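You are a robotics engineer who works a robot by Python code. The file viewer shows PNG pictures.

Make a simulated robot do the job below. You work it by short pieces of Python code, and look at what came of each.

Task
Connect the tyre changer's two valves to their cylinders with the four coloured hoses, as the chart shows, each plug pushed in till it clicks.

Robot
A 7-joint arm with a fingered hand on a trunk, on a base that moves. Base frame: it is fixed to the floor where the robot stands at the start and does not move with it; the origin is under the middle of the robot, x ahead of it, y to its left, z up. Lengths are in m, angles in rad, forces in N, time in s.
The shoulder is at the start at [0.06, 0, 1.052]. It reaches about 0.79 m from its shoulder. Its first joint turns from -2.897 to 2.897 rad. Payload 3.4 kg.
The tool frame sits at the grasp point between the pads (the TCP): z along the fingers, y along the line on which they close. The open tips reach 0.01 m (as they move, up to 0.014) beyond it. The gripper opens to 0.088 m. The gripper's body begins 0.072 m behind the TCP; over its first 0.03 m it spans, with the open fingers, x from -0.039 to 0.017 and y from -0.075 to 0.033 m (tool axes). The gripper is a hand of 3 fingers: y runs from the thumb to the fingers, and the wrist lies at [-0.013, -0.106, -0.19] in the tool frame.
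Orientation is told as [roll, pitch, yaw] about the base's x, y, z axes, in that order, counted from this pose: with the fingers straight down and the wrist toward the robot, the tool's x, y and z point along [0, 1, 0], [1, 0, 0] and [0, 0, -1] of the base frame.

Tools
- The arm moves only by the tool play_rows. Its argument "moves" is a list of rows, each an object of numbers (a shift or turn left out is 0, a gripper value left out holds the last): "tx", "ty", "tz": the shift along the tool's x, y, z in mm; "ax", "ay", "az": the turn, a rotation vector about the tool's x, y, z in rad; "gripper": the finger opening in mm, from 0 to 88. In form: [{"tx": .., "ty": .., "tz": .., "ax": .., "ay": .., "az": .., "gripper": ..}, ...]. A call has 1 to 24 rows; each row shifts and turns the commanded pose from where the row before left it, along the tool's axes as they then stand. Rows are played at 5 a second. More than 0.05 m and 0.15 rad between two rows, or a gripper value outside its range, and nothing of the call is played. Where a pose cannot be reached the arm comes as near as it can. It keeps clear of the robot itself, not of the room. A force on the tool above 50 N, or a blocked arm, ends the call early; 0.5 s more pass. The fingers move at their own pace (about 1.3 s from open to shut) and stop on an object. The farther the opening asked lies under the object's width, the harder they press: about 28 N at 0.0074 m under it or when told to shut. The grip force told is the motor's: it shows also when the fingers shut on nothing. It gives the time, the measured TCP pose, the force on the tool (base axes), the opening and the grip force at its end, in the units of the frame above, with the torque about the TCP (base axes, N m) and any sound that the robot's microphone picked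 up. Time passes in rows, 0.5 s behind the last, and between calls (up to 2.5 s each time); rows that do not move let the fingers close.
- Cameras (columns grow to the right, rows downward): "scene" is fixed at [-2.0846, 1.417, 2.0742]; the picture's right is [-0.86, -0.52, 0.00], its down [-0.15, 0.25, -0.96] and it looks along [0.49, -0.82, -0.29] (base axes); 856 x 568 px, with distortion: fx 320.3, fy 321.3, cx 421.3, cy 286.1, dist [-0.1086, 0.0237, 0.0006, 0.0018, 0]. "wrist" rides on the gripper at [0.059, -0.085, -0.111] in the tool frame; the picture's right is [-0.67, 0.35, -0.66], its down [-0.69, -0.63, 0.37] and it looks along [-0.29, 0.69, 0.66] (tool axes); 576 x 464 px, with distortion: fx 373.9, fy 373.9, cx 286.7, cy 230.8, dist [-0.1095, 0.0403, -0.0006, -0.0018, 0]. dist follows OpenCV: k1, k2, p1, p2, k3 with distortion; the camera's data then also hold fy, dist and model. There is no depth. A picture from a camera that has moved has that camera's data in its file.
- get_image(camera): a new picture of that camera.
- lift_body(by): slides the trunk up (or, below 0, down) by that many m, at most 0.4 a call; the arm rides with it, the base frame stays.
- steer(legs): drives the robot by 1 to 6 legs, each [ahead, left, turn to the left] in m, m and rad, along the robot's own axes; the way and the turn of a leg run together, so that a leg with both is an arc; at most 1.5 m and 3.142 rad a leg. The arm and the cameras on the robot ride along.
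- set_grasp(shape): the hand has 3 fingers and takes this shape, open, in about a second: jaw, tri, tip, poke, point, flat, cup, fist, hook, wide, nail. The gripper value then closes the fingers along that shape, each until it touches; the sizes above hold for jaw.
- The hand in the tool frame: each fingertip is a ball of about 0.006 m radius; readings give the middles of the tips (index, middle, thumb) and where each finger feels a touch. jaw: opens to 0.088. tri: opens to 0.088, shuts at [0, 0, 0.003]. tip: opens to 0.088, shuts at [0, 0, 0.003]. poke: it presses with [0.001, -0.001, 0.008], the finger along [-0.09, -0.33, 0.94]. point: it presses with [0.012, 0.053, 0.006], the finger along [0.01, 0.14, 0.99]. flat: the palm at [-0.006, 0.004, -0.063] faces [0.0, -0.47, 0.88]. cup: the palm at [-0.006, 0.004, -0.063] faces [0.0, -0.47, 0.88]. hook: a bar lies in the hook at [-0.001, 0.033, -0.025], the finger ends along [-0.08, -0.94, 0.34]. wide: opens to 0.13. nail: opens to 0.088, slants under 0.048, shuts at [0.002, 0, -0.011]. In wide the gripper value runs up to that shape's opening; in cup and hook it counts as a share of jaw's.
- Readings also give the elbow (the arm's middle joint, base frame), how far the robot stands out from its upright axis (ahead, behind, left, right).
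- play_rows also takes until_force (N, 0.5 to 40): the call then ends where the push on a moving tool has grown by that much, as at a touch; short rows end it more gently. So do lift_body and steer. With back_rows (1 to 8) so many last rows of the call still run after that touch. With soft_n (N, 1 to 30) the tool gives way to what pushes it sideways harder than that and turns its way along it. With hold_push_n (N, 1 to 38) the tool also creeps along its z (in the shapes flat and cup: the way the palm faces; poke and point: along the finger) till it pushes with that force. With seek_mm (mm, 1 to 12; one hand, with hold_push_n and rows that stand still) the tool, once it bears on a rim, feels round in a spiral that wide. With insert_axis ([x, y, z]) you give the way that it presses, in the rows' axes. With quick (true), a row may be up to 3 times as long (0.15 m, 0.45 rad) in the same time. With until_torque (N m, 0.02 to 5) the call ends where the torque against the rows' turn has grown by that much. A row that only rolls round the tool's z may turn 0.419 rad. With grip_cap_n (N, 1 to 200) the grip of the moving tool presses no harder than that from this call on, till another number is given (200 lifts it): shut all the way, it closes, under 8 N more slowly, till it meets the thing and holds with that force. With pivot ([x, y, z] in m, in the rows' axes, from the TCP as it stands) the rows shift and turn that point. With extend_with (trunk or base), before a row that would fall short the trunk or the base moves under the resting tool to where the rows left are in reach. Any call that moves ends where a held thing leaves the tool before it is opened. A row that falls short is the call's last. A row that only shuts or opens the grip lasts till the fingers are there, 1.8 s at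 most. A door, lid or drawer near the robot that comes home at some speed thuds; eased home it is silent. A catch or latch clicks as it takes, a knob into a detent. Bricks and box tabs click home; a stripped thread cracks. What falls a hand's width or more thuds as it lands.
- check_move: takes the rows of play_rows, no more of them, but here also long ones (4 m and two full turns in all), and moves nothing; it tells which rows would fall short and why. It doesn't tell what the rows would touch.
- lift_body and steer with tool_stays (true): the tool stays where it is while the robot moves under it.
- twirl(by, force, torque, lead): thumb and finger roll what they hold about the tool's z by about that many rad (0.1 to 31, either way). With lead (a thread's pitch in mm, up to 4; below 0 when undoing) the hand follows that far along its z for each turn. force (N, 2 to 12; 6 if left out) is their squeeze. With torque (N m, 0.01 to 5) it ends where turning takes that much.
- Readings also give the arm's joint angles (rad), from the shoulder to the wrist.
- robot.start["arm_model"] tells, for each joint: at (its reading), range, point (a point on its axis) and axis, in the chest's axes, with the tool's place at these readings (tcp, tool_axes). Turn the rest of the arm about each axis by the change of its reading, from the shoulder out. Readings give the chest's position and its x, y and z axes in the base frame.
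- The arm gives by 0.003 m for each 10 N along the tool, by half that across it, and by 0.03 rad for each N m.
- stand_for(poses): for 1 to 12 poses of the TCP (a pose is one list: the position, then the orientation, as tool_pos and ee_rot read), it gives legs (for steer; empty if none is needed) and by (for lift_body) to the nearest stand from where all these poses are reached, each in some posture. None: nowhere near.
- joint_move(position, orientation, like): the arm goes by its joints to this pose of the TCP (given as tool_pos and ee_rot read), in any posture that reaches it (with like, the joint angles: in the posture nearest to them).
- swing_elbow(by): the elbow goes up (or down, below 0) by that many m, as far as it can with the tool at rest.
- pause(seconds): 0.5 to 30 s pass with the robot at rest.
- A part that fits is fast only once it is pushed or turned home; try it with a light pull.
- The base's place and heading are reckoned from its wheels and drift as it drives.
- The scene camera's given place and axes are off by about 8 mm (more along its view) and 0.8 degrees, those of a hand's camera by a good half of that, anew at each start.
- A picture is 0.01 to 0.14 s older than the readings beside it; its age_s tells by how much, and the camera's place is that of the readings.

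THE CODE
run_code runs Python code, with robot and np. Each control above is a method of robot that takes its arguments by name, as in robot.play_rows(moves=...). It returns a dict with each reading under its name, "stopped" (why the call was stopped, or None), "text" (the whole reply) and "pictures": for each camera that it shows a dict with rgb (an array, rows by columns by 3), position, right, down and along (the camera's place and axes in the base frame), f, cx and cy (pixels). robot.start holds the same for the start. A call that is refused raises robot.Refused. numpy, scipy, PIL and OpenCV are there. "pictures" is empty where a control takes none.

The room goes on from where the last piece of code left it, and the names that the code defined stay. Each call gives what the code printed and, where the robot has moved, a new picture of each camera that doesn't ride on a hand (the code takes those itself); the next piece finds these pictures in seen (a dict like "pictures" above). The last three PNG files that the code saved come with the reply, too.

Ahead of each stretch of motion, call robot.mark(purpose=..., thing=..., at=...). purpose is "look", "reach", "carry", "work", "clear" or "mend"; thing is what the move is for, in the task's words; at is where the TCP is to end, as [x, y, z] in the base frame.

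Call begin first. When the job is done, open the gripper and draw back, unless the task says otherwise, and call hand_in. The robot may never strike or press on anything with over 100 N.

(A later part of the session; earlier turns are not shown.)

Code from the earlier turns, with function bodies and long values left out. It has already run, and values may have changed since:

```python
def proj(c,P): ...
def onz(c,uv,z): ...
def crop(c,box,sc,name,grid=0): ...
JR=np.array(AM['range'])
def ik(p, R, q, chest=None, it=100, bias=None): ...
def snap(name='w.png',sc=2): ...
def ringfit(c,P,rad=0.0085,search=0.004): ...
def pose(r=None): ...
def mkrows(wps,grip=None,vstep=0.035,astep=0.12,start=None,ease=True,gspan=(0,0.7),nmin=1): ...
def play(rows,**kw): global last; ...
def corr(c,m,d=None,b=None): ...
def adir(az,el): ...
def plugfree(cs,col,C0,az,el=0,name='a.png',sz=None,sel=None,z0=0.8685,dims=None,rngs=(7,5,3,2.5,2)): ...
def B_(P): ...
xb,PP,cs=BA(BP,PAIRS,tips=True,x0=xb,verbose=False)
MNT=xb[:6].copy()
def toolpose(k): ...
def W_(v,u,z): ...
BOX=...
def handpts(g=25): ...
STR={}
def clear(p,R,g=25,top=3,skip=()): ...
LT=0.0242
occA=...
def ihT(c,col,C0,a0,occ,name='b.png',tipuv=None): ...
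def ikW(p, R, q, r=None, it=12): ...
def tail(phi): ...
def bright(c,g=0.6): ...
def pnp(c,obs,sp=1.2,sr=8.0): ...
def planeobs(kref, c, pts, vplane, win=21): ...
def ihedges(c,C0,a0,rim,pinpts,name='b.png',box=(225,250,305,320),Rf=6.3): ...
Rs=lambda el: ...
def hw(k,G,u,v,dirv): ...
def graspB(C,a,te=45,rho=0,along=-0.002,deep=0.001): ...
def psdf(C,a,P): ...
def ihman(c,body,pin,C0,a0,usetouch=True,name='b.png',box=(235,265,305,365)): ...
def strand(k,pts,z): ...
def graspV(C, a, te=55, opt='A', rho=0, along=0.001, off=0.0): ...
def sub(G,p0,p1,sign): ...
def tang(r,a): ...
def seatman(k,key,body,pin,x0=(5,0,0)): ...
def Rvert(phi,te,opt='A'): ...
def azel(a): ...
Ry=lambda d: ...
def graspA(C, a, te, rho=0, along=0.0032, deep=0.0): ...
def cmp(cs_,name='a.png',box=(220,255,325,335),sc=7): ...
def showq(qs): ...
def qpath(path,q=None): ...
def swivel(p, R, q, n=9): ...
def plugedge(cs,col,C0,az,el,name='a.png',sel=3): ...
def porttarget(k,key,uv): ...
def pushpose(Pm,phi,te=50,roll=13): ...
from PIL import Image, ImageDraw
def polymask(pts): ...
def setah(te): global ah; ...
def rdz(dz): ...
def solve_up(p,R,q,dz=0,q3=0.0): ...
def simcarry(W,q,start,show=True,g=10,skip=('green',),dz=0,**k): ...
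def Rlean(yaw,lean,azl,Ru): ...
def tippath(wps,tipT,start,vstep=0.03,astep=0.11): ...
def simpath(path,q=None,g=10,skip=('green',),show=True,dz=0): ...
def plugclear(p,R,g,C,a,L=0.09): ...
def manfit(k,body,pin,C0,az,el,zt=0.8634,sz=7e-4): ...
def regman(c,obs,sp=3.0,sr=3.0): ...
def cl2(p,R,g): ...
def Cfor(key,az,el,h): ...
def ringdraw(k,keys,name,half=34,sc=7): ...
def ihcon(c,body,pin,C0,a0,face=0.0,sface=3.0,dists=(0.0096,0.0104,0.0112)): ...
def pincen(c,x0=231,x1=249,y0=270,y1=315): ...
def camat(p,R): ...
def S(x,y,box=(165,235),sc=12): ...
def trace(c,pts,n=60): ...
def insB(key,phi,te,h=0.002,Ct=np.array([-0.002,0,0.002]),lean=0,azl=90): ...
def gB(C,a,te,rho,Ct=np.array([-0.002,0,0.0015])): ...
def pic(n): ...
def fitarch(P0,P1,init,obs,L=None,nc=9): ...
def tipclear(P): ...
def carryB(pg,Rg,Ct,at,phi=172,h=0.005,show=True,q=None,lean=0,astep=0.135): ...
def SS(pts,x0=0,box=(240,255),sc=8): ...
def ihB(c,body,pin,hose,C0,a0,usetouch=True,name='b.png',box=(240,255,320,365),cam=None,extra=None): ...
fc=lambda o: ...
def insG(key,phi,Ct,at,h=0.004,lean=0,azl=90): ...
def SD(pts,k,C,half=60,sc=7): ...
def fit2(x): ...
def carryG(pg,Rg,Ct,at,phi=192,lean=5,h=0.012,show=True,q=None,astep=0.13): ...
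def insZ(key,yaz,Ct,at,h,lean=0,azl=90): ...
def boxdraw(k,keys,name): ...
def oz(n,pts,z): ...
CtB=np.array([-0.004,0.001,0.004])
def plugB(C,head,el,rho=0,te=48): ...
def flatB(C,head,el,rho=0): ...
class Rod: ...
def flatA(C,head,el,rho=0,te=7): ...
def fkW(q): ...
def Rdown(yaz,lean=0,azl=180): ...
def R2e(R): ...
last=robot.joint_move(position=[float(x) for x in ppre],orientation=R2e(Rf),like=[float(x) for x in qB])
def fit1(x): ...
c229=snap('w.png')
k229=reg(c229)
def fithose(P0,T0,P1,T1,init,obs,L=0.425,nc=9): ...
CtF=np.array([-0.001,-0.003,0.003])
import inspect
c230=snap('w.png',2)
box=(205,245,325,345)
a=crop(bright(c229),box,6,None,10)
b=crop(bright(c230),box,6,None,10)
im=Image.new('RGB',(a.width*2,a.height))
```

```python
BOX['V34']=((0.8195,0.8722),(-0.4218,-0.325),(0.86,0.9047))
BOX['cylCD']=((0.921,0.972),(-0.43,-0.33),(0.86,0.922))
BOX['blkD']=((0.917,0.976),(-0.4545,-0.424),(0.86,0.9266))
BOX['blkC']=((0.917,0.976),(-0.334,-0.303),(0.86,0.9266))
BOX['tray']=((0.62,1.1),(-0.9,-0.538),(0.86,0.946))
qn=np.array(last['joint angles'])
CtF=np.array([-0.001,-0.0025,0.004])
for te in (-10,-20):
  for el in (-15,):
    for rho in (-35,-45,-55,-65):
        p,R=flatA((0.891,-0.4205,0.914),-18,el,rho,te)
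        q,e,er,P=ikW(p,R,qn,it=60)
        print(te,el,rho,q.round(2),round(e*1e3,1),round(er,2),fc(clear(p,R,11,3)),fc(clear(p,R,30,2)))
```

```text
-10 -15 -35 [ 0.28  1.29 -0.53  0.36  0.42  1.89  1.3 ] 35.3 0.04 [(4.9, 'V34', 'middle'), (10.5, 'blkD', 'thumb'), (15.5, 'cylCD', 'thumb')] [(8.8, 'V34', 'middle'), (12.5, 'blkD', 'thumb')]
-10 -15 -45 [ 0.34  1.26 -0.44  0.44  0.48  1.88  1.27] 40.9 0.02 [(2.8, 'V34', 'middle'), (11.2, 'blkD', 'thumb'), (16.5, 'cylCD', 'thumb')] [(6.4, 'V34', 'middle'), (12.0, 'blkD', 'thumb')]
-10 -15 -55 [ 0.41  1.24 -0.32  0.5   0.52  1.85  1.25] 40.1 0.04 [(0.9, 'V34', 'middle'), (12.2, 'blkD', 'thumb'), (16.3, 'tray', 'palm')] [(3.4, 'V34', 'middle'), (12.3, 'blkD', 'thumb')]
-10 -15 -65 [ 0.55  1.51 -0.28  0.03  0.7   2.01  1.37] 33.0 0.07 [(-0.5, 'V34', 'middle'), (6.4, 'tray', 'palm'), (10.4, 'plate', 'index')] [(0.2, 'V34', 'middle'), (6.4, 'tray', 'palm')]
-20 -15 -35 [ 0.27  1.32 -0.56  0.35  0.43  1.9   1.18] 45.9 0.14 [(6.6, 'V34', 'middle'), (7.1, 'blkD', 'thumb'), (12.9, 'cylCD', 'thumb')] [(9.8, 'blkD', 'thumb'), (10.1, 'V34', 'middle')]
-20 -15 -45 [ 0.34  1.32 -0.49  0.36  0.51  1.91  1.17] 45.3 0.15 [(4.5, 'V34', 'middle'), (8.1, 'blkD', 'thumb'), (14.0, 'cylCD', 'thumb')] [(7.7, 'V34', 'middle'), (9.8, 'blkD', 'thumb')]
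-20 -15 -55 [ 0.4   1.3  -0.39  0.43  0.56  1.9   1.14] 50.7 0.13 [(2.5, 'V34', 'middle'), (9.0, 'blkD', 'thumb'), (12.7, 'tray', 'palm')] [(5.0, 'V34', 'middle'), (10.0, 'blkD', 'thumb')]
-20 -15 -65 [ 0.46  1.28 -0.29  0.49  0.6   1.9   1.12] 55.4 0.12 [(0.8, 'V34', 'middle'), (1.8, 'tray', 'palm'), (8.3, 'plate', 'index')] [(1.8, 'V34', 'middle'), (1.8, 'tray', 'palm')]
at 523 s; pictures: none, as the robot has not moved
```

```python
aS=np.array([0.945,-0.09,-0.31]); aS/=np.linalg.norm(aS)
for h in (-25,-15,-5,5):
  for el in (-15,-6,3):
    for rho in (-30,-40,-50):
        p,R=flatA((0.890,-0.423,0.916),h,el,rho,7)
        q,e,er,P=ikW(p,R,qn,it=60)
        if e<0.002 and er<0.03: print(h,el,rho,azel(R@aS),q.round(2),fc(clear(p,R,11,2)),fc(clear(p,R,30,2)))
```

```text
-25 -15 -30 (-33, 9) [ 0.2   1.09 -0.44  0.67  0.26  1.59  1.6 ] [(4.3, 'V34', 'middle'), (15.0, 'blkD', 'thumb')] [(8.5, 'V34', 'middle'), (14.6, 'blkD', 'thumb')]
-25 -15 -40 (-37, 8) [ 0.29  1.06 -0.34  0.73  0.34  1.56  1.57] [(2.1, 'V34', 'middle'), (15.4, 'blkD', 'thumb')] [(5.7, 'V34', 'middle'), (14.4, 'blkD', 'thumb')]
-25 -15 -50 (-41, 6) [ 0.38  1.04 -0.24  0.78  0.42  1.53  1.54] [(-0.0, 'V34', 'middle'), (16.1, 'blkD', 'thumb')] [(2.8, 'V34', 'middle'), (14.1, 'blkD', 'thumb')]
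-25 -6 -30 (-33, 18) [ 0.03  0.91 -0.59  1.06  0.34  1.29  1.55] [(3.8, 'V34', 'middle'), (16.9, 'blkD', 'thumb')] [(8.9, 'V34', 'middle'), (16.8, 'cylCD', 'thumb')]
-25 -6 -40 (-37, 17) [ 0.15  0.88 -0.48  1.09  0.44  1.27  1.47] [(1.9, 'V34', 'middle'), (17.3, 'blkD', 'thumb')] [(6.6, 'V34', 'middle'), (16.6, 'blkD', 'thumb')]
-25 -6 -50 (-41, 14) [ 0.28  0.87 -0.37  1.1   0.53  1.27  1.4 ] [(0.4, 'V34', 'middle'), (17.5, 'blkD', 'thumb')] [(3.9, 'V34', 'middle'), (16.6, 'blkD', 'thumb')]
-25 3 -30 (-34, 27) [-0.1   0.8  -0.68  1.32  0.39  1.03  1.51] [(3.8, 'V34', 'middle'), (18.2, 'blkD', 'thumb')] [(9.7, 'V34', 'middle'), (18.4, 'cylCD', 'thumb')]
-25 3 -40 (-38, 25) [ 0.05  0.76 -0.56  1.34  0.5   1.02  1.39] [(2.6, 'V34', 'middle'), (18.5, 'blkD', 'thumb')] [(7.8, 'V34', 'middle'), (18.8, 'blkD', 'thumb')]
-25 3 -50 (-42, 23) [ 0.2   0.76 -0.44  1.34  0.62  1.04  1.27] [(1.8, 'V34', 'middle'), (18.8, 'blkD', 'thumb')] [(5.5, 'V34', 'middle'), (19.1, 'blkD', 'thumb')]
-15 -15 -30 (-23, 9) [ 0.2   1.1  -0.43  0.65  0.23  1.57  1.44] [(6.6, 'V34', 'middle'), (15.9, 'blkD', 'thumb')] [(11.7, 'V34', 'middle'), (17.1, 'blkD', 'thumb')]
-15 -15 -40 (-27, 8) [ 0.31  1.12 -0.31  0.6   0.29  1.61  1.43] [(4.4, 'V34', 'middle'), (16.0, 'blkD', 'thumb')] [(9.0, 'V34', 'middle'), (16.3, 'blkD', 'thumb')]
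-15 -15 -50 (-31, 6) [ 0.42  1.16 -0.19  0.55  0.35  1.65  1.42] [(2.2, 'V34', 'middle'), (16.2, 'blkD', 'thumb')] [(6.0, 'V34', 'middle'), (16.0, 'blkD', 'thumb')]
-15 -6 -30 (-23, 18) [ 0.06  0.91 -0.54  1.05  0.31  1.26  1.39] [(6.2, 'V34', 'middle'), (18.0, 'blkD', 'thumb')] [(12.0, 'V34', 'middle'), (19.2, 'cylCD', 'thumb')]
-15 -6 -40 (-27, 17) [ 0.2   0.91 -0.42  1.02  0.39  1.3   1.33] [(4.4, 'V34', 'middle'), (18.1, 'blkD', 'thumb')] [(9.7, 'V34', 'middle'), (18.9, 'blkD', 'thumb')]
-15 -6 -50 (-31, 14) [ 0.33  0.93 -0.3   0.98  0.47  1.34  1.28] [(2.7, 'V34', 'middle'), (18.2, 'blkD', 'thumb')] [(6.9, 'V34', 'middle'), (18.4, 'blkD', 'thumb')]
-15 3 -30 (-24, 27) [-0.04  0.78 -0.6   1.31  0.37  1.    1.34] [(6.3, 'V34', 'middle'), (18.9, 'blkD', 'index')] [(12.8, 'V34', 'middle'), (20.8, 'blkD', 'index')]
-15 3 -40 (-28, 25) [ 0.12  0.78 -0.48  1.28  0.48  1.05  1.23] [(5.0, 'V34', 'middle'), (18.5, 'blkD', 'index')] [(10.8, 'V34', 'middle'), (20.1, 'blkD', 'index')]
-15 3 -50 (-32, 23) [ 0.27  0.8  -0.37  1.24  0.58  1.11  1.13] [(3.9, 'V34', 'middle'), (18.0, 'blkD', 'index')] [(8.4, 'V34', 'middle'), (19.2, 'blkD', 'index')]
-5 -15 -30 (-13, 9) [ 0.19  1.11 -0.42  0.64  0.2   1.55  1.28] [(9.0, 'V34', 'middle'), (16.9, 'blkD', 'thumb')] [(14.7, 'V34', 'middle'), (19.6, 'blkD', 'thumb')]
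-5 -15 -40 (-17, 8) [ 0.33  1.21 -0.29  0.44  0.26  1.68  1.29] [(6.9, 'V34', 'middle'), (16.6, 'blkD', 'thumb')] [(12.1, 'V34', 'middle'), (18.3, 'blkD', 'thumb')]
-5 -6 -30 (-13, 18) [ 0.09  0.91 -0.5   1.04  0.28  1.24  1.22] [(8.7, 'V34', 'middle'), (17.4, 'blkD', 'index')] [(15.1, 'V34', 'middle'), (18.6, 'blkD', 'index')]
-5 -6 -40 (-17, 17) [ 0.24  0.94 -0.38  0.94  0.36  1.33  1.18] [(6.9, 'V34', 'middle'), (17.6, 'blkD', 'index')] [(12.7, 'V34', 'middle'), (18.8, 'blkD', 'index')]
-5 -6 -50 (-21, 14) [ 0.38  1.01 -0.24  0.83  0.41  1.43  1.16] [(5.1, 'V34', 'middle'), (17.6, 'blkD', 'index')] [(9.9, 'V34', 'middle'), (18.9, 'blkD', 'index')]
-5 3 -30 (-14, 27) [ 0.02  0.77 -0.54  1.3   0.35  0.98  1.16] [(8.8, 'V34', 'middle'), (16.5, 'blkD', 'index')] [(15.7, 'V34', 'middle'), (17.0, 'blkD', 'index')]
-5 3 -40 (-18, 25) [ 0.18  0.8  -0.42  1.22  0.46  1.08  1.07] [(7.4, 'V34', 'middle'), (16.3, 'blkD', 'index')] [(13.6, 'V34', 'middle'), (16.6, 'blkD', 'index')]
-5 3 -50 (-22, 23) [ 0.34  0.86 -0.3   1.12  0.53  1.19  1.01] [(6.1, 'V34', 'middle'), (16.1, 'blkD', 'index')] [(11.1, 'V34', 'middle'), (16.2, 'blkD', 'index')]
5 -15 -30 (-3, 9) [ 0.18  1.1  -0.42  0.65  0.19  1.52  1.12] [(11.5, 'V34', 'middle'), (12.2, 'blkD', 'index')] [(13.5, 'blkD', 'index'), (17.7, 'V34', 'middle')]
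5 -15 -40 (-7, 8) [ 0.35  1.31 -0.3   0.24  0.26  1.76  1.14] [(9.4, 'V34', 'middle'), (13.7, 'blkD', 'index')] [(14.9, 'blkD', 'index'), (15.1, 'V34', 'middle')]
5 -6 -30 (-3, 18) [ 0.11  0.91 -0.47  1.02  0.26  1.22  1.06] [(11.2, 'V34', 'middle'), (12.0, 'blkD', 'index')] [(12.8, 'blkD', 'index'), (18.0, 'V34', 'middle')]
5 -6 -40 (-7, 17) [ 0.27  0.99 -0.34  0.86  0.32  1.37  1.03] [(9.4, 'V34', 'middle'), (12.6, 'blkD', 'index')] [(13.3, 'blkD', 'index'), (15.6, 'V34', 'middle')]
5 -6 -50 (-11, 14) [ 0.41  1.12 -0.19  0.63  0.35  1.54  1.04] [(7.5, 'V34', 'middle'), (13.3, 'blkD', 'index')] [(12.7, 'V34', 'middle'), (13.7, 'blkD', 'index')]
5 3 -30 (-4, 27) [ 0.08  0.77 -0.48  1.27  0.35  0.98  0.98] [(11.3, 'V34', 'middle'), (11.9, 'blkD', 'index')] [(11.9, 'blkD', 'index'), (18.5, 'V34', 'middle')]
5 3 -40 (-8, 25) [ 0.24  0.84 -0.36  1.14  0.43  1.13  0.91] [(9.8, 'V34', 'middle'), (11.6, 'blkD', 'index')] [(11.7, 'blkD', 'index'), (16.4, 'V34', 'middle')]
5 3 -50 (-12, 23) [ 0.39  0.94 -0.24  0.97  0.48  1.28  0.89] [(8.3, 'V34', 'middle'), (11.4, 'blkD', 'index')] [(11.1, 'blkD', 'index'), (13.8, 'V34', 'middle')]
at 523 s; pictures: none, as the robot has not moved
```

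```python
pL,RL=flatA((0.888,-0.4215,0.914),-12,-13,-33,7)
p1,R1=flatA((0.878,-0.435,0.943),-28,-11,-34,7)
rows=mkrows([(p1,R1),(pL,RL)],astep=0.135,vstep=0.03)
q=simpath(mkrows.path,g=11,skip=())
robot.mark(purpose='carry',thing='red hose plug, to a raised rest on valve 3/4 for regripping',at=[float(x) for x in pL])
play(rows)
c231=snap('w.png',2); print(last['fingertips'],last['touch'])
```

```text
[ 0.8498 -0.4665  0.9667] [ 0.19  0.89 -0.65  0.96  0.55  1.62  2.05] 0.0 0.0 dq 0.04 [(45.0, 'tray', 'indexP'), (54.6, 'w4plug', 'middle')]
[ 0.8539 -0.4627  0.9656] [ 0.18  0.9  -0.64  0.95  0.53  1.61  1.98] 0.0 0.0 dq 0.08 [(44.6, 'tray', 'indexP'), (51.1, 'w4plug', 'middle')]
[ 0.8587 -0.4581  0.9632] [ 0.17  0.91 -0.63  0.93  0.5   1.59  1.89] 0.0 0.0 dq 0.09 [(44.3, 'tray', 'indexP'), (46.5, 'w4plug', 'middle')]
[ 0.8634 -0.4534  0.9595] [ 0.16  0.92 -0.62  0.92  0.47  1.57  1.8 ] 0.0 0.0 dq 0.09 [(41.6, 'w4plug', 'middle'), (43.6, 'white', 'middle')]
[ 0.8681 -0.4485  0.955 ] [ 0.15  0.93 -0.61  0.92  0.45  1.55  1.71] 0.0 0.0 dq 0.09 [(36.5, 'w4plug', 'middle'), (39.4, 'white', 'middle')]
[ 0.8728 -0.4435  0.9497] [ 0.14  0.93 -0.6   0.92  0.43  1.51  1.62] 0.0 0.0 dq 0.09 [(31.9, 'w4plug', 'middle'), (35.3, 'white', 'middle')]
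[ 0.8775 -0.4385  0.9438] [ 0.13  0.95 -0.59  0.91  0.4   1.49  1.53] 0.0 0.0 dq 0.09 [(28.0, 'w4plug', 'middle'), (29.9, 'V34', 'middle')]
[ 0.8821 -0.4331  0.9338] [ 0.14  0.99 -0.57  0.85  0.39  1.49  1.44] 0.0 0.0 dq 0.08 [(19.6, 'V34', 'middle'), (25.2, 'w4plug', 'middle')]
[ 0.886  -0.4285  0.9223] [ 0.14  1.03 -0.55  0.8   0.37  1.5   1.37] 0.0 0.0 dq 0.07 [(8.7, 'V34', 'middle'), (20.7, 'blkD', 'thumb')]
[ 0.888  -0.4259  0.9159] [ 0.15  1.06 -0.54  0.78  0.36  1.5   1.33] 0.0 0.0 dq 0.04 [(3.8, 'V34', 'middle'), (18.5, 'blkD', 'thumb')]
stopped None
time_s 525.9
tool_pos [0.9683, -0.1637, 0.9148]
ee_rot [-0.151, 0.561, -1.65]
contact_force [0.2, 0.0, 0.5]
moment [0.01, -0.02, 0.03]
finger_gap 0.0084
grasp_force 9.9
fingertips [[0.0036, 0.0077, 0.003], [-0.0097, 0.0092, 0.0031], [-0.0002, -0.0135, 0.0023]]
joint angles [0.152, 1.056, -0.529, 0.778, 0.354, 1.497, 1.337]
elbow [0.6777, -0.1167, 1.1586]
   touch: [[0.0036, 0.0042, 0.0029], [-0.0085, 0.0047, 0.0054], [-0.0004, -0.0091, 0.0026]]
   joints allow a turn about the tool's z of: [0.175, -2.793]
   robot x, y, heading: [0.3829, -0.1507, 0.276]
   chest position: [0.3797, -0.148, 1.0551]
[[0.0036, 0.0077, 0.003], [-0.0097, 0.0092, 0.0031], [-0.0002, -0.0135, 0.0023]] [[0.0036, 0.0042, 0.0029], [-0.0085, 0.0047, 0.0054], [-0.0004, -0.0091, 0.0026]]
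at 526 s; pictures: scene, w.png
```

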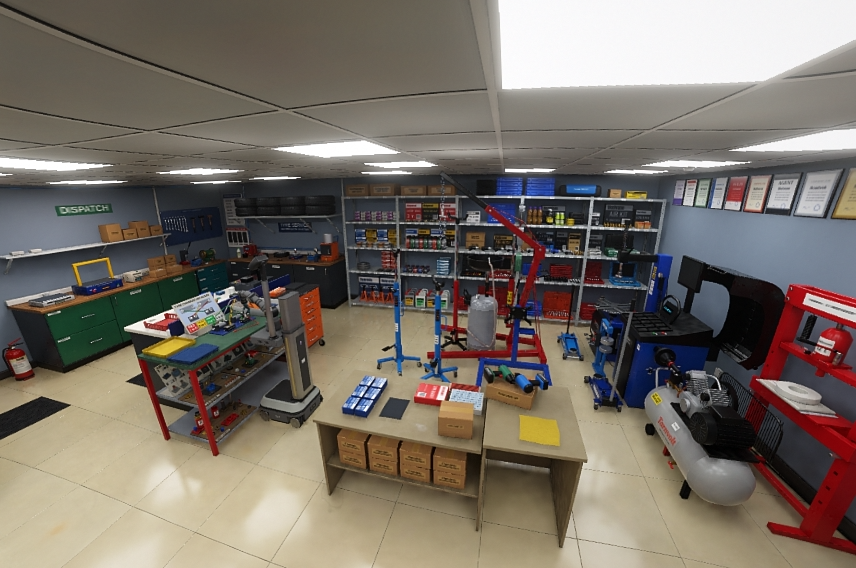

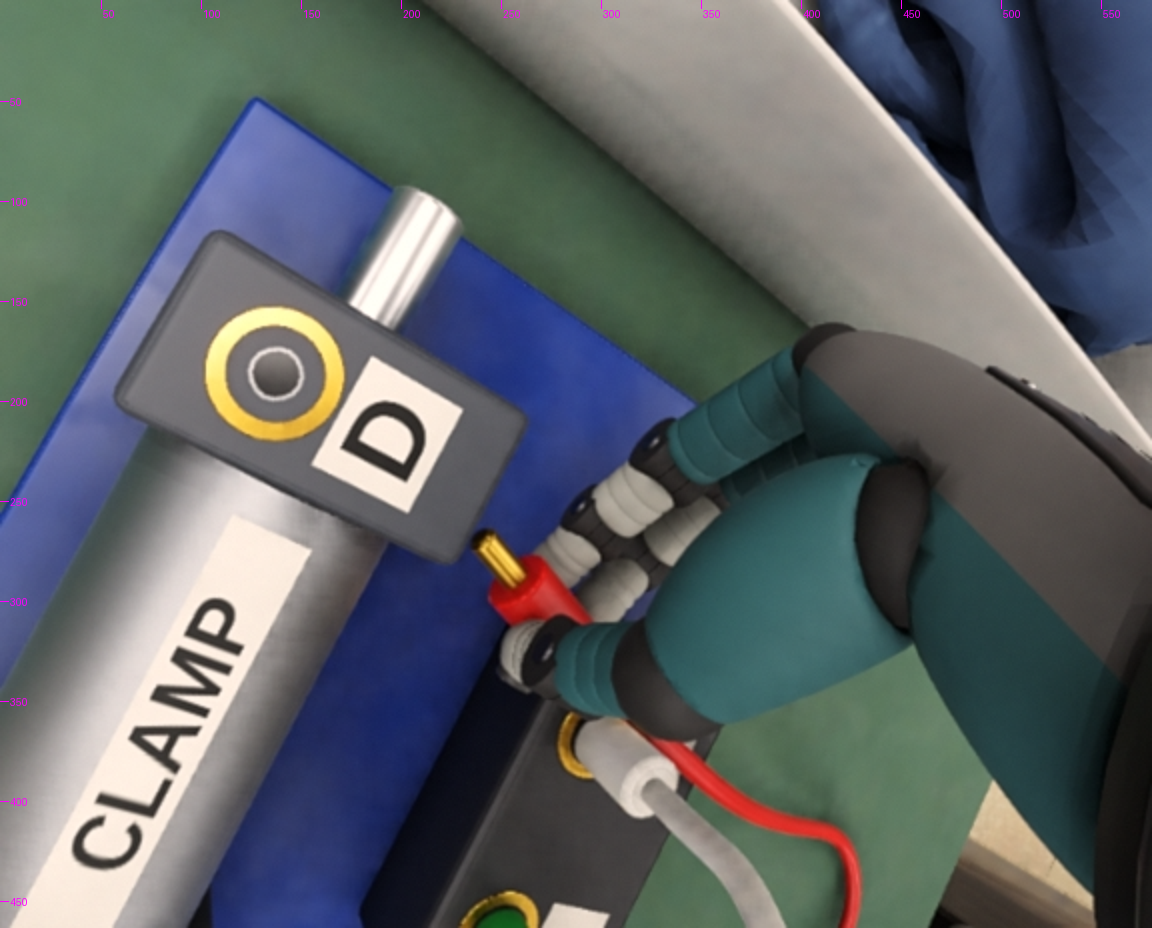

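```python
k0=corr(c231,MNT,np.zeros(6))
uD,rr,sc_=ringfit(k0,PP['D']); print(uD,rr,sc_)
k231=regman(c231,[(PP['D'],uD,0.3),(W_(0.8722,-0.326,0.868),(181,452),3)])
CF,aF=ihT(c231,'red',CtF,np.array([0.97,-0.09,-0.22]),occA,name=None)
pr,Rr=toolpose(k231); print(B_(pr+Rr@CF),azel(Rr@aF),B_(pr+Rr@(CF+LT*aF)))
crop(bright(k231),(250,320,450,464),6,'a.png',10)
print(B_(k231['position']))
for uv in [(318,366),(335,377),(355,395),(375,407),(400,412)]:
    print(uv,[B_(onz(k231,np.array(uv,float),z)).tolist() for z in (0.908,0.915)])
s=seen['scene']; u=proj(s,PP['p3']).astype(int); crop(s,(u[0]-50,u[1]-35,u[0]+50,u[1]+35),10,'s.png',10)
```

```text
[138.04068088 187.07763845] 8.798056850004533 10.915083339440557
d [ 2.  -0.   0.4  0.2 -0.3 -0.5] res [ 0.  -0.  -0.5  0.2] tool-read [ 2.9 -2.1  1.6]
inhand 0.397 C [-0.2 -2.3  4.5] a [ 0.911 -0.168 -0.377] t_eff -22.5 tip [21.9 -6.3 -4.6] res [ 1.   0.6  1.8 -0.9  1.3  0.4]
[ 0.8892 -0.422   0.9139] (-19, 17) [ 0.9111 -0.4298  0.9209]
[ 0.9691 -0.4342  1.05  ]
(318, 366) [[0.848, -0.4047, 0.908], [0.854, -0.4062, 0.915]]
(335, 377) [[0.835, -0.4026, 0.908], [0.8416, -0.4041, 0.915]]
(355, 395) [[0.8168, -0.3973, 0.908], [0.8243, -0.3992, 0.915]]
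(375, 407) [[0.7987, -0.3946, 0.908], [0.8071, -0.3966, 0.915]]
(400, 412) [[0.7775, -0.3963, 0.908], [0.7869, -0.3982, 0.915]]
at 526 s; pictures: a.png, s.png
```

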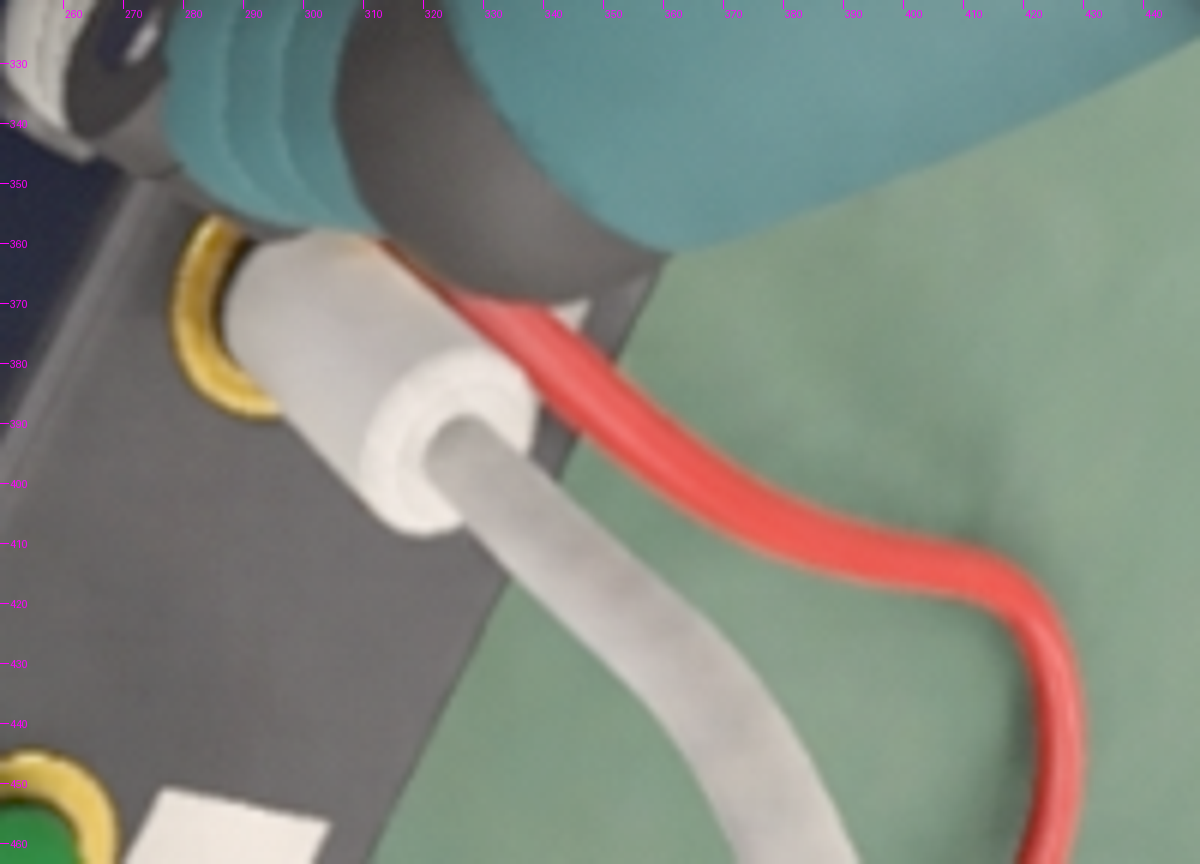

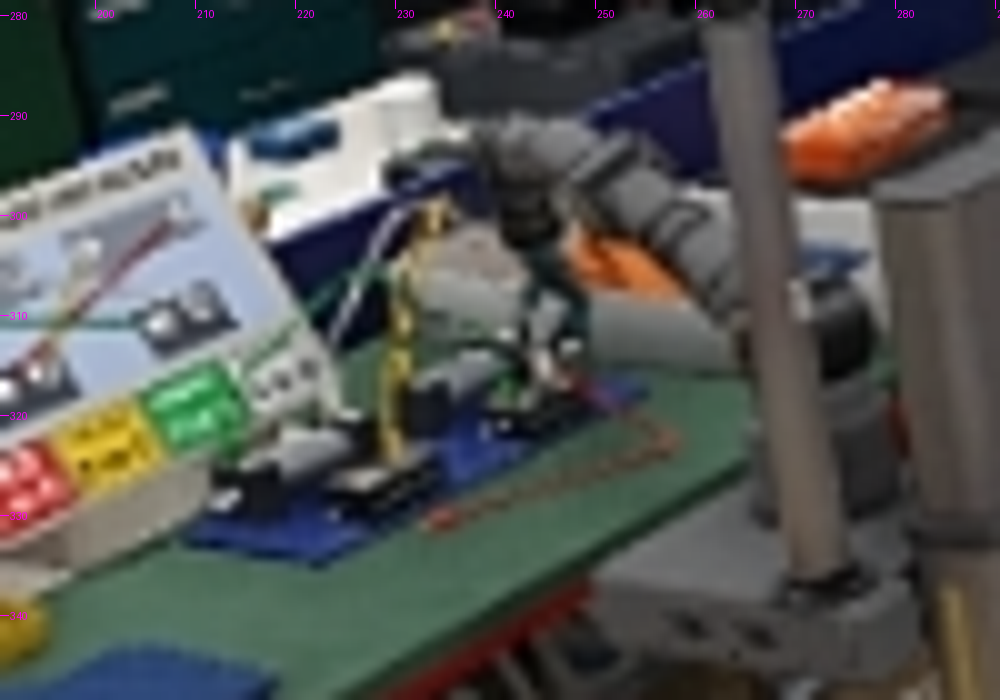

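```python
p,R=pose()
pU=p+W_(-0.006,-0.020,0.034)
rows=[dict(gripper=30.0)]+mkrows([(p-R[:,2]*0.014,R),(pU,R)],vstep=0.012)
simpath(mkrows.path,g=30,skip=())
robot.mark(purpose='clear',thing='red hose plug (resting on valve 3/4)',at=[float(x) for x in pU])
play(rows)
c232=snap('w.png',2)
```

```text
[ 0.8857 -0.4265  0.9181] [ 0.15  1.05 -0.53  0.79  0.35  1.5   1.33] 0.0 0.0 dq 0.01 [(10.8, 'V34', 'middle'), (22.1, 'blkD', 'thumb')]
[ 0.8854 -0.4305  0.9243] [ 0.16  1.05 -0.53  0.76  0.35  1.52  1.33] 0.0 0.0 dq 0.03 [(16.0, 'V34', 'middle'), (22.2, 'blkD', 'thumb')]
[ 0.8841 -0.4349  0.9316] [ 0.18  1.05 -0.53  0.74  0.35  1.54  1.32] 0.0 0.0 dq 0.02 [(23.1, 'V34', 'middle'), (24.6, 'blkD', 'thumb')]
[ 0.8826 -0.4391  0.939 ] [ 0.19  1.04 -0.53  0.72  0.35  1.56  1.32] 0.0 0.0 dq 0.02 [(29.4, 'blkD', 'thumb'), (30.7, 'w4plug', 'thumb')]
[ 0.8808 -0.4425  0.9454] [ 0.2   1.04 -0.54  0.71  0.35  1.58  1.31] 0.0 0.0 dq 0.02 [(32.5, 'blkD', 'index'), (32.7, 'white', 'thumb')]
[ 0.8797 -0.4443  0.9488] [ 0.2   1.04 -0.54  0.7   0.35  1.58  1.31] 0.0 0.0 dq 0.01 [(33.4, 'white', 'thumb'), (34.4, 'blkD', 'index')]
stopped None
time_s 529.0
tool_pos [0.9708, -0.1839, 0.9504]
ee_rot [-0.153, 0.561, -1.65]
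contact_force [0.7, 0.3, 0.0]
moment [-0.03, 0.01, 0.01]
finger_gap 0.0292
grasp_force 0.1
fingertips [[0.0055, 0.0211, 0.0042], [-0.0098, 0.0215, 0.0034], [-0.0005, -0.0218, 0.0026]]
joint angles [0.22, 1.059, -0.531, 0.648, 0.349, 1.609, 1.312]
elbow [0.6771, -0.1353, 1.1545]
   joints allow a turn about the tool's z of: [0.0, -2.618]
   robot x, y, heading: [0.3829, -0.1507, 0.276]
   chest position: [0.3797, -0.148, 1.0551]
at 529 s; pictures: scene, w.png
```

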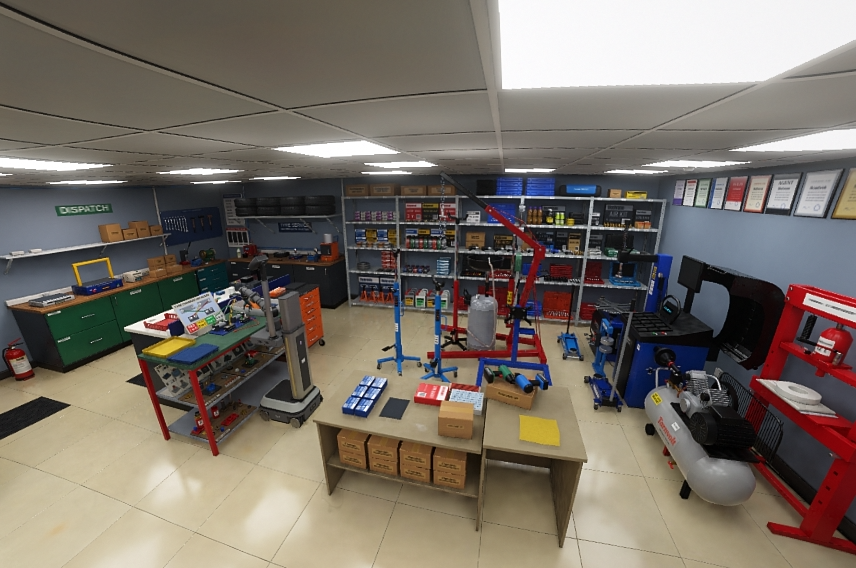

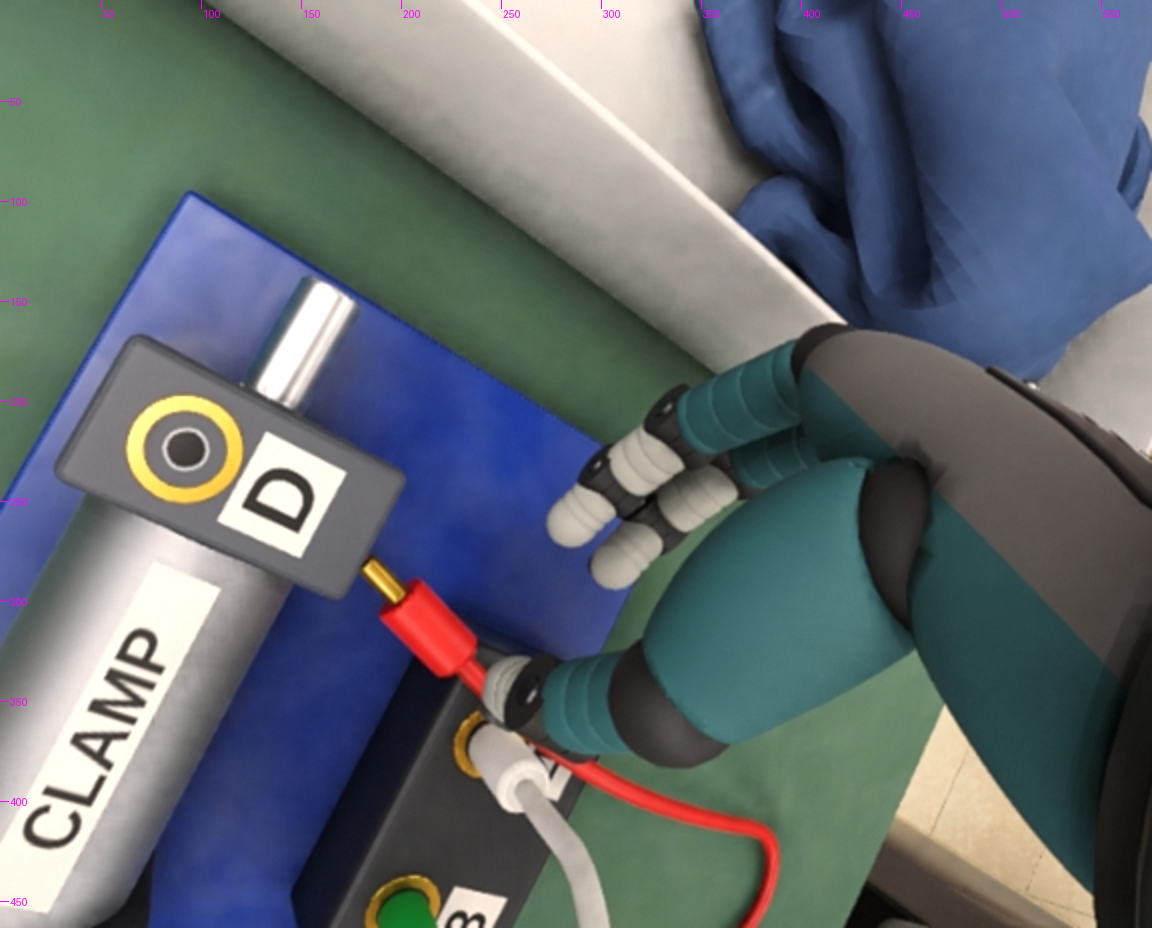

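```python
c233=snap(None)
k0=corr(c233,MNT,np.zeros(6)); uD,rr,sc_=ringfit(k0,PP['D']); print(uD,rr,sc_)
box=(165,260,285,380)
a=crop(bright(c232),box,6,None,10); b=crop(bright(c233),box,6,None,10)
im=Image.new('RGB',(a.width*2,a.height)); im.paste(a,(0,0)); im.paste(b,(a.width,0)); im.save('a.png')
```

```text
[ 92.7989741  224.42540888] 8.941765263711838 11.47847482548949
at 529 s; pictures: a.png
```

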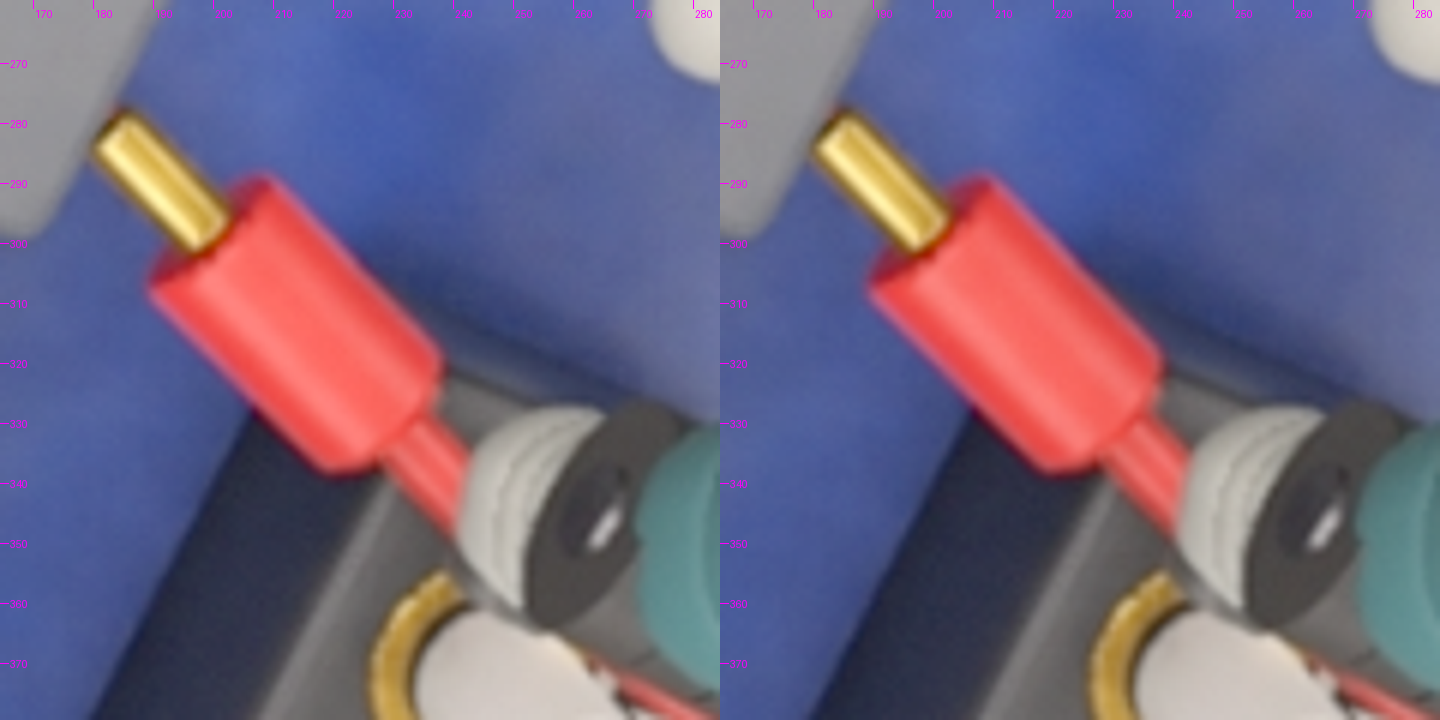

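```python
k233=regman(c233,[(PP['D'],uD,0.3),(W_(0.8722,-0.326,0.868),(146,445),30)])
C0=onz(k233,np.array([212.5,313.5]),0.906); print(B_(C0))
CF,azF,elF=plugfree(k233,'red',C0,-20+16,-10,sz=0.003,z0=0.906)
aF=adir(azF,elF); print(B_(CF),azel(aF),B_(CF+LT*aF),B_(CF-0.01165*aF))
```

```text
d [ 1.2 -0.1 -0.1 -0.  -0.2 -0. ] res [-0.  -0.  -0.  -0.1] tool-read [ 1.1 -1.9  1.7]
[ 0.8883 -0.4222  0.906 ]
plug [ 0.9703 -0.1615  0.9093] az -4.7 el 4.8 err 0.191 []
[ 0.8881 -0.4227  0.9093] (-21, 5) [ 0.9107 -0.4313  0.9113] [ 0.8773 -0.4186  0.9083]
at 529 s; pictures: a.png
```

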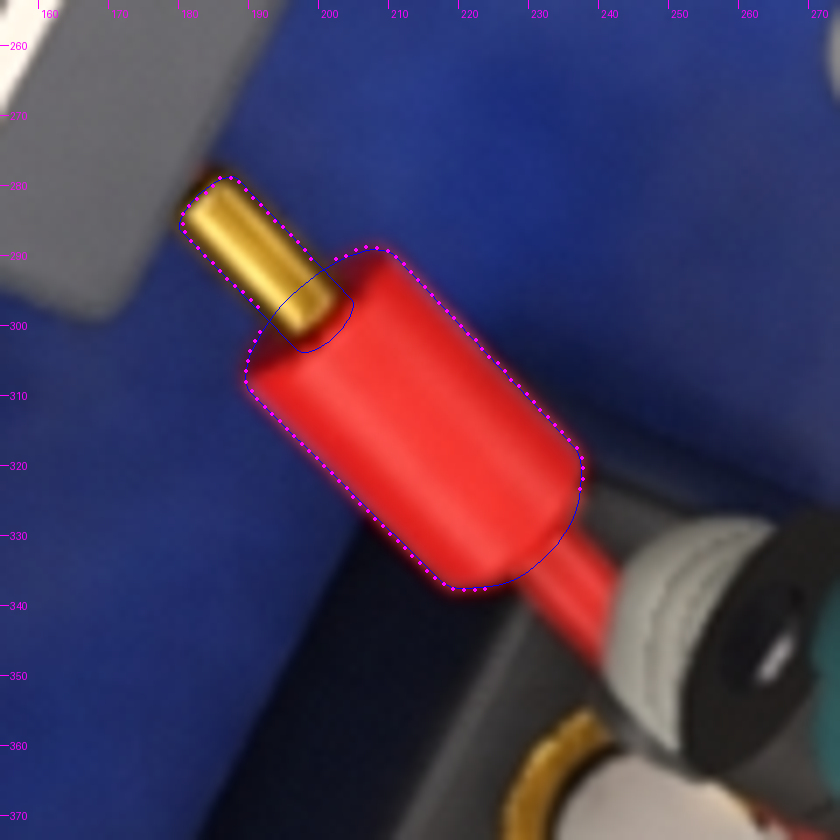

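```python
CtB=np.array([-0.0035,0.0005,0.0043])
qn=np.array(last['joint angles'])
for te in (35,42,48,55):
    for rho in (0,15,25,35,45):
        p,R=gB(CF,aF,te,rho,CtB)
        q,cost=solve_up(p,R,np.array([0.0,0.7,0,1.4,0,0.3,-2.3]),0,0.0)
        print(te,rho,q.round(2),round(cost,5),fc(clear(p,R,22,5)))
```

```text
35 0 [ 0.58  0.6   0.    1.72  1.3   0.81 -2.99] 0.0 [(-17.1, 'white', 'palm'), (6.4, 'w4plug', 'indexP'), (7.1, 'V34', 'index'), (16.5, 'cylCD', 'middle'), (17.7, 'g3plug', 'indexP')]
35 15 [ 0.67  0.71  0.    1.65  1.43  1.06 -3.03] 0.0 [(-3.9, 'white', 'middleP'), (2.8, 'w4plug', 'indexP'), (9.4, 'V34', 'index'), (17.5, 'cylCD', 'middle'), (17.7, 'blkD', 'middle')]
35 25 [ 0.71  0.81  0.    1.59  1.5   1.22 -3.02] 0.0 [(-8.3, 'white', 'indexP'), (1.5, 'w4plug', 'indexP'), (10.0, 'V34', 'thumb'), (11.5, 'tray', 'wrist'), (17.5, 'blkD', 'middle')]
35 35 [ 0.74  0.91  0.    1.52  1.56  1.38 -3.  ] 0.0 [(-17.2, 'tray', 'wrist'), (-8.7, 'white', 'indexP'), (2.1, 'w4plug', 'indexP'), (9.1, 'V34', 'thumb'), (9.8, 'table', 'cam')]
35 45 [ 0.76  1.02  0.    1.44  1.64  1.52 -2.96] 0.0 [(-49.5, 'tray', 'wrist'), (-12.1, 'table', 'cam'), (-3.8, 'white', 'indexP'), (2.9, 'w4plug', 'indexP'), (8.0, 'V34', 'thumb')]
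42 0 [ 0.59  0.58  0.    1.81  1.5   0.8  -3.26] 0.0 [(-12.8, 'white', 'palm'), (5.4, 'w4plug', 'indexP'), (5.5, 'V34', 'index'), (15.0, 'g3plug', 'indexP'), (17.2, 'cylCD', 'middle')]
42 15 [ 0.67  0.7   0.    1.74  1.58  1.06 -3.24] 0.0 [(-10.0, 'white', 'middleP'), (1.4, 'w4plug', 'indexP'), (9.0, 'V34', 'index'), (18.3, 'cylCD', 'middle'), (18.4, 'blkD', 'middle')]
42 25 [ 0.71  0.79  0.    1.68  1.63  1.22 -3.21] 0.0 [(-4.2, 'white', 'indexP'), (-0.9, 'w4plug', 'indexP'), (0.7, 'tray', 'wrist'), (9.8, 'V34', 'thumb'), (15.7, 'table', 'cam')]
42 35 [ 0.74  0.89  0.    1.62  1.68  1.37 -3.17] 0.0 [(-29.9, 'tray', 'wrist'), (-9.6, 'white', 'indexP'), (-4.8, 'table', 'cam'), (-1.4, 'w4plug', 'indexP'), (8.9, 'V34', 'thumb')]
42 45 [ 0.75  1.    0.    1.54  1.74  1.52 -3.12] 0.0 [(-55.5, 'tray', 'wrist'), (-24.7, 'table', 'cam'), (-6.2, 'white', 'indexP'), (-0.2, 'w4plug', 'indexP'), (7.6, 'V34', 'thumb')]
48 0 [ 0.6   0.58  0.    1.88  1.66  0.83 -3.49] 0.0 [(-7.5, 'white', 'palm'), (3.8, 'V34', 'index'), (5.8, 'w4plug', 'indexP'), (13.7, 'g3plug', 'indexP'), (17.6, 'green', 'indexP')]
48 15 [ 0.67  0.7   0.    1.81  1.7   1.08 -3.42] 0.0 [(-9.8, 'white', 'middleP'), (1.1, 'w4plug', 'indexP'), (8.2, 'V34', 'index'), (18.9, 'cylCD', 'middle'), (19.0, 'blkD', 'middle')]
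48 25 [ 0.71  0.79  0.    1.75  1.74  1.24 -3.37] 0.0 [(-7.4, 'tray', 'wrist'), (-7.0, 'white', 'middleP'), (-1.8, 'w4plug', 'indexP'), (1.5, 'table', 'cam'), (9.4, 'V34', 'thumb')]
48 35 [ 0.73  0.89  0.    1.69  1.78  1.39 -3.32] 0.0 [(-34.3, 'tray', 'wrist'), (-17.6, 'table', 'cam'), (-6.5, 'white', 'indexP'), (-3.4, 'w4plug', 'indexP'), (8.4, 'V34', 'thumb')]
48 45 [ 0.74  0.99  0.    1.62  1.84  1.53 -3.25] 0.0 [(-41.4, 'tray', 'wrist'), (-35.8, 'table', 'cam'), (-7.5, 'white', 'indexP'), (-2.7, 'w4plug', 'indexP'), (6.9, 'V34', 'thumb')]
55 0 [ 0.61  0.6   0.    1.93  1.83  0.89 -3.73] 0.0 [(-1.4, 'white', 'palm'), (1.1, 'V34', 'index'), (5.6, 'w4plug', 'palm'), (13.1, 'g3plug', 'indexP'), (17.8, 'green', 'indexP')]
55 15 [ 0.67  0.72  0.    1.86  1.84  1.13 -3.62] 0.0 [(-5.4, 'white', 'middleP'), (2.3, 'w4plug', 'indexP'), (3.1, 'table', 'cam'), (7.1, 'V34', 'index'), (15.3, 'tray', 'wrist')]
55 25 [ 0.7   0.81  0.    1.81  1.86  1.29 -3.55] 0.0 [(-15.3, 'table', 'cam'), (-9.8, 'white', 'middleP'), (-8.5, 'tray', 'wrist'), (-1.1, 'w4plug', 'indexP'), (8.9, 'V34', 'thumb')]
55 35 [ 0.72  0.9   0.    1.75  1.9   1.43 -3.48] 0.0 [(-32.8, 'table', 'cam'), (-19.9, 'tray', 'wrist'), (-4.8, 'white', 'middleP'), (-4.0, 'w4plug', 'indexP'), (7.8, 'V34', 'thumb')]
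55 45 [ 0.73  0.99  0.    1.69  1.95  1.56 -3.4 ] 0.0 [(-49.0, 'table', 'cam'), (-24.5, 'tray', 'wrist'), (-5.9, 'white', 'indexP'), (-4.9, 'w4plug', 'indexP'), (6.2, 'V34', 'thumb')]
at 529 s; pictures: none, as the robot has not moved
```

```python
from PIL import ImageDraw
def ov(c,box,sc,lines):
    im=crop(bright(c),box,sc,None,20); d=ImageDraw.Draw(im)
    for L,col in lines:
        U=(proj(c,np.array(L))-box[:2]+.5)*sc
        for u in U: d.ellipse([u[0]-3,u[1]-3,u[0]+3,u[1]+3],fill=col)
    return im
def dens(L,n=8):
    L=np.array(L); s=np.linspace(0,len(L)-1,n*(len(L)-1)+1); return np.c_[[np.interp(s,range(len(L)),L[:,j]) for j in range(3)]].T
Lw=dens(STR['white'][0][:5],4)
ims=[ov(k,(220,330,420,464),4,[(Lw,'blue')]) for k in (k229,k231,k233)]
im=Image.new('RGB',(1600,1072)); im.paste(ims[0],(0,0)); im.paste(ims[1],(800,0)); im.paste(ims[2],(0,536)); im.save('a.png')
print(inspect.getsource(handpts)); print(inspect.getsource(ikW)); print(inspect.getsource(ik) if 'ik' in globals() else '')
```

```text
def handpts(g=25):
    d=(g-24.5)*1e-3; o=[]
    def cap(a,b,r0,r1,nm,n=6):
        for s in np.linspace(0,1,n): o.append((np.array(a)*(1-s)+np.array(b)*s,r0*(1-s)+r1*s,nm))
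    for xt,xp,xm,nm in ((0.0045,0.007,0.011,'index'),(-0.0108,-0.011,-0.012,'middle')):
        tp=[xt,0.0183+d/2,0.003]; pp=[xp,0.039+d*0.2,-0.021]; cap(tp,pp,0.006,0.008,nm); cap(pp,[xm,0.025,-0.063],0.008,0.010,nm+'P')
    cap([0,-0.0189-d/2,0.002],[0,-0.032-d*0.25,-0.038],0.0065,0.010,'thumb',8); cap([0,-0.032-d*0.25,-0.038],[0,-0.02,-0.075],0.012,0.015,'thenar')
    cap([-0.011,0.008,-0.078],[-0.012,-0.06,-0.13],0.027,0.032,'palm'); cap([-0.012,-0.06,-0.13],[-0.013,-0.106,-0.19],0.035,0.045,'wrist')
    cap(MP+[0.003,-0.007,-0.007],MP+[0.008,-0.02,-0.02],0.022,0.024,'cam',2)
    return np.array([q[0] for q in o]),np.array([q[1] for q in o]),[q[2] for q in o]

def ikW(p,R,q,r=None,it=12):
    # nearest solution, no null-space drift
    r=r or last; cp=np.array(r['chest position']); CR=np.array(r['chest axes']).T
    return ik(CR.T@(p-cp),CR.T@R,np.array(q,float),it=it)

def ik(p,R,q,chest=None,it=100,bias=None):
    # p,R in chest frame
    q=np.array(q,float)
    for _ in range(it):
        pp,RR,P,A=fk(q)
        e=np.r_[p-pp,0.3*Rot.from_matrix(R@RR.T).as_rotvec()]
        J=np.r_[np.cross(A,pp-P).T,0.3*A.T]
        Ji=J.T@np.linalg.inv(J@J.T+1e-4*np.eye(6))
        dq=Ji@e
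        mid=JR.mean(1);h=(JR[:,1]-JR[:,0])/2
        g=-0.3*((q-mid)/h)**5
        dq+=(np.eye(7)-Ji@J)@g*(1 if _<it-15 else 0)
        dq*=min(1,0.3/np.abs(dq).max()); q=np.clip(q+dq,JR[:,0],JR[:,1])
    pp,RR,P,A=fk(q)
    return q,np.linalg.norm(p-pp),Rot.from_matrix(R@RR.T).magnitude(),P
at 529 s; pictures: a.png
```

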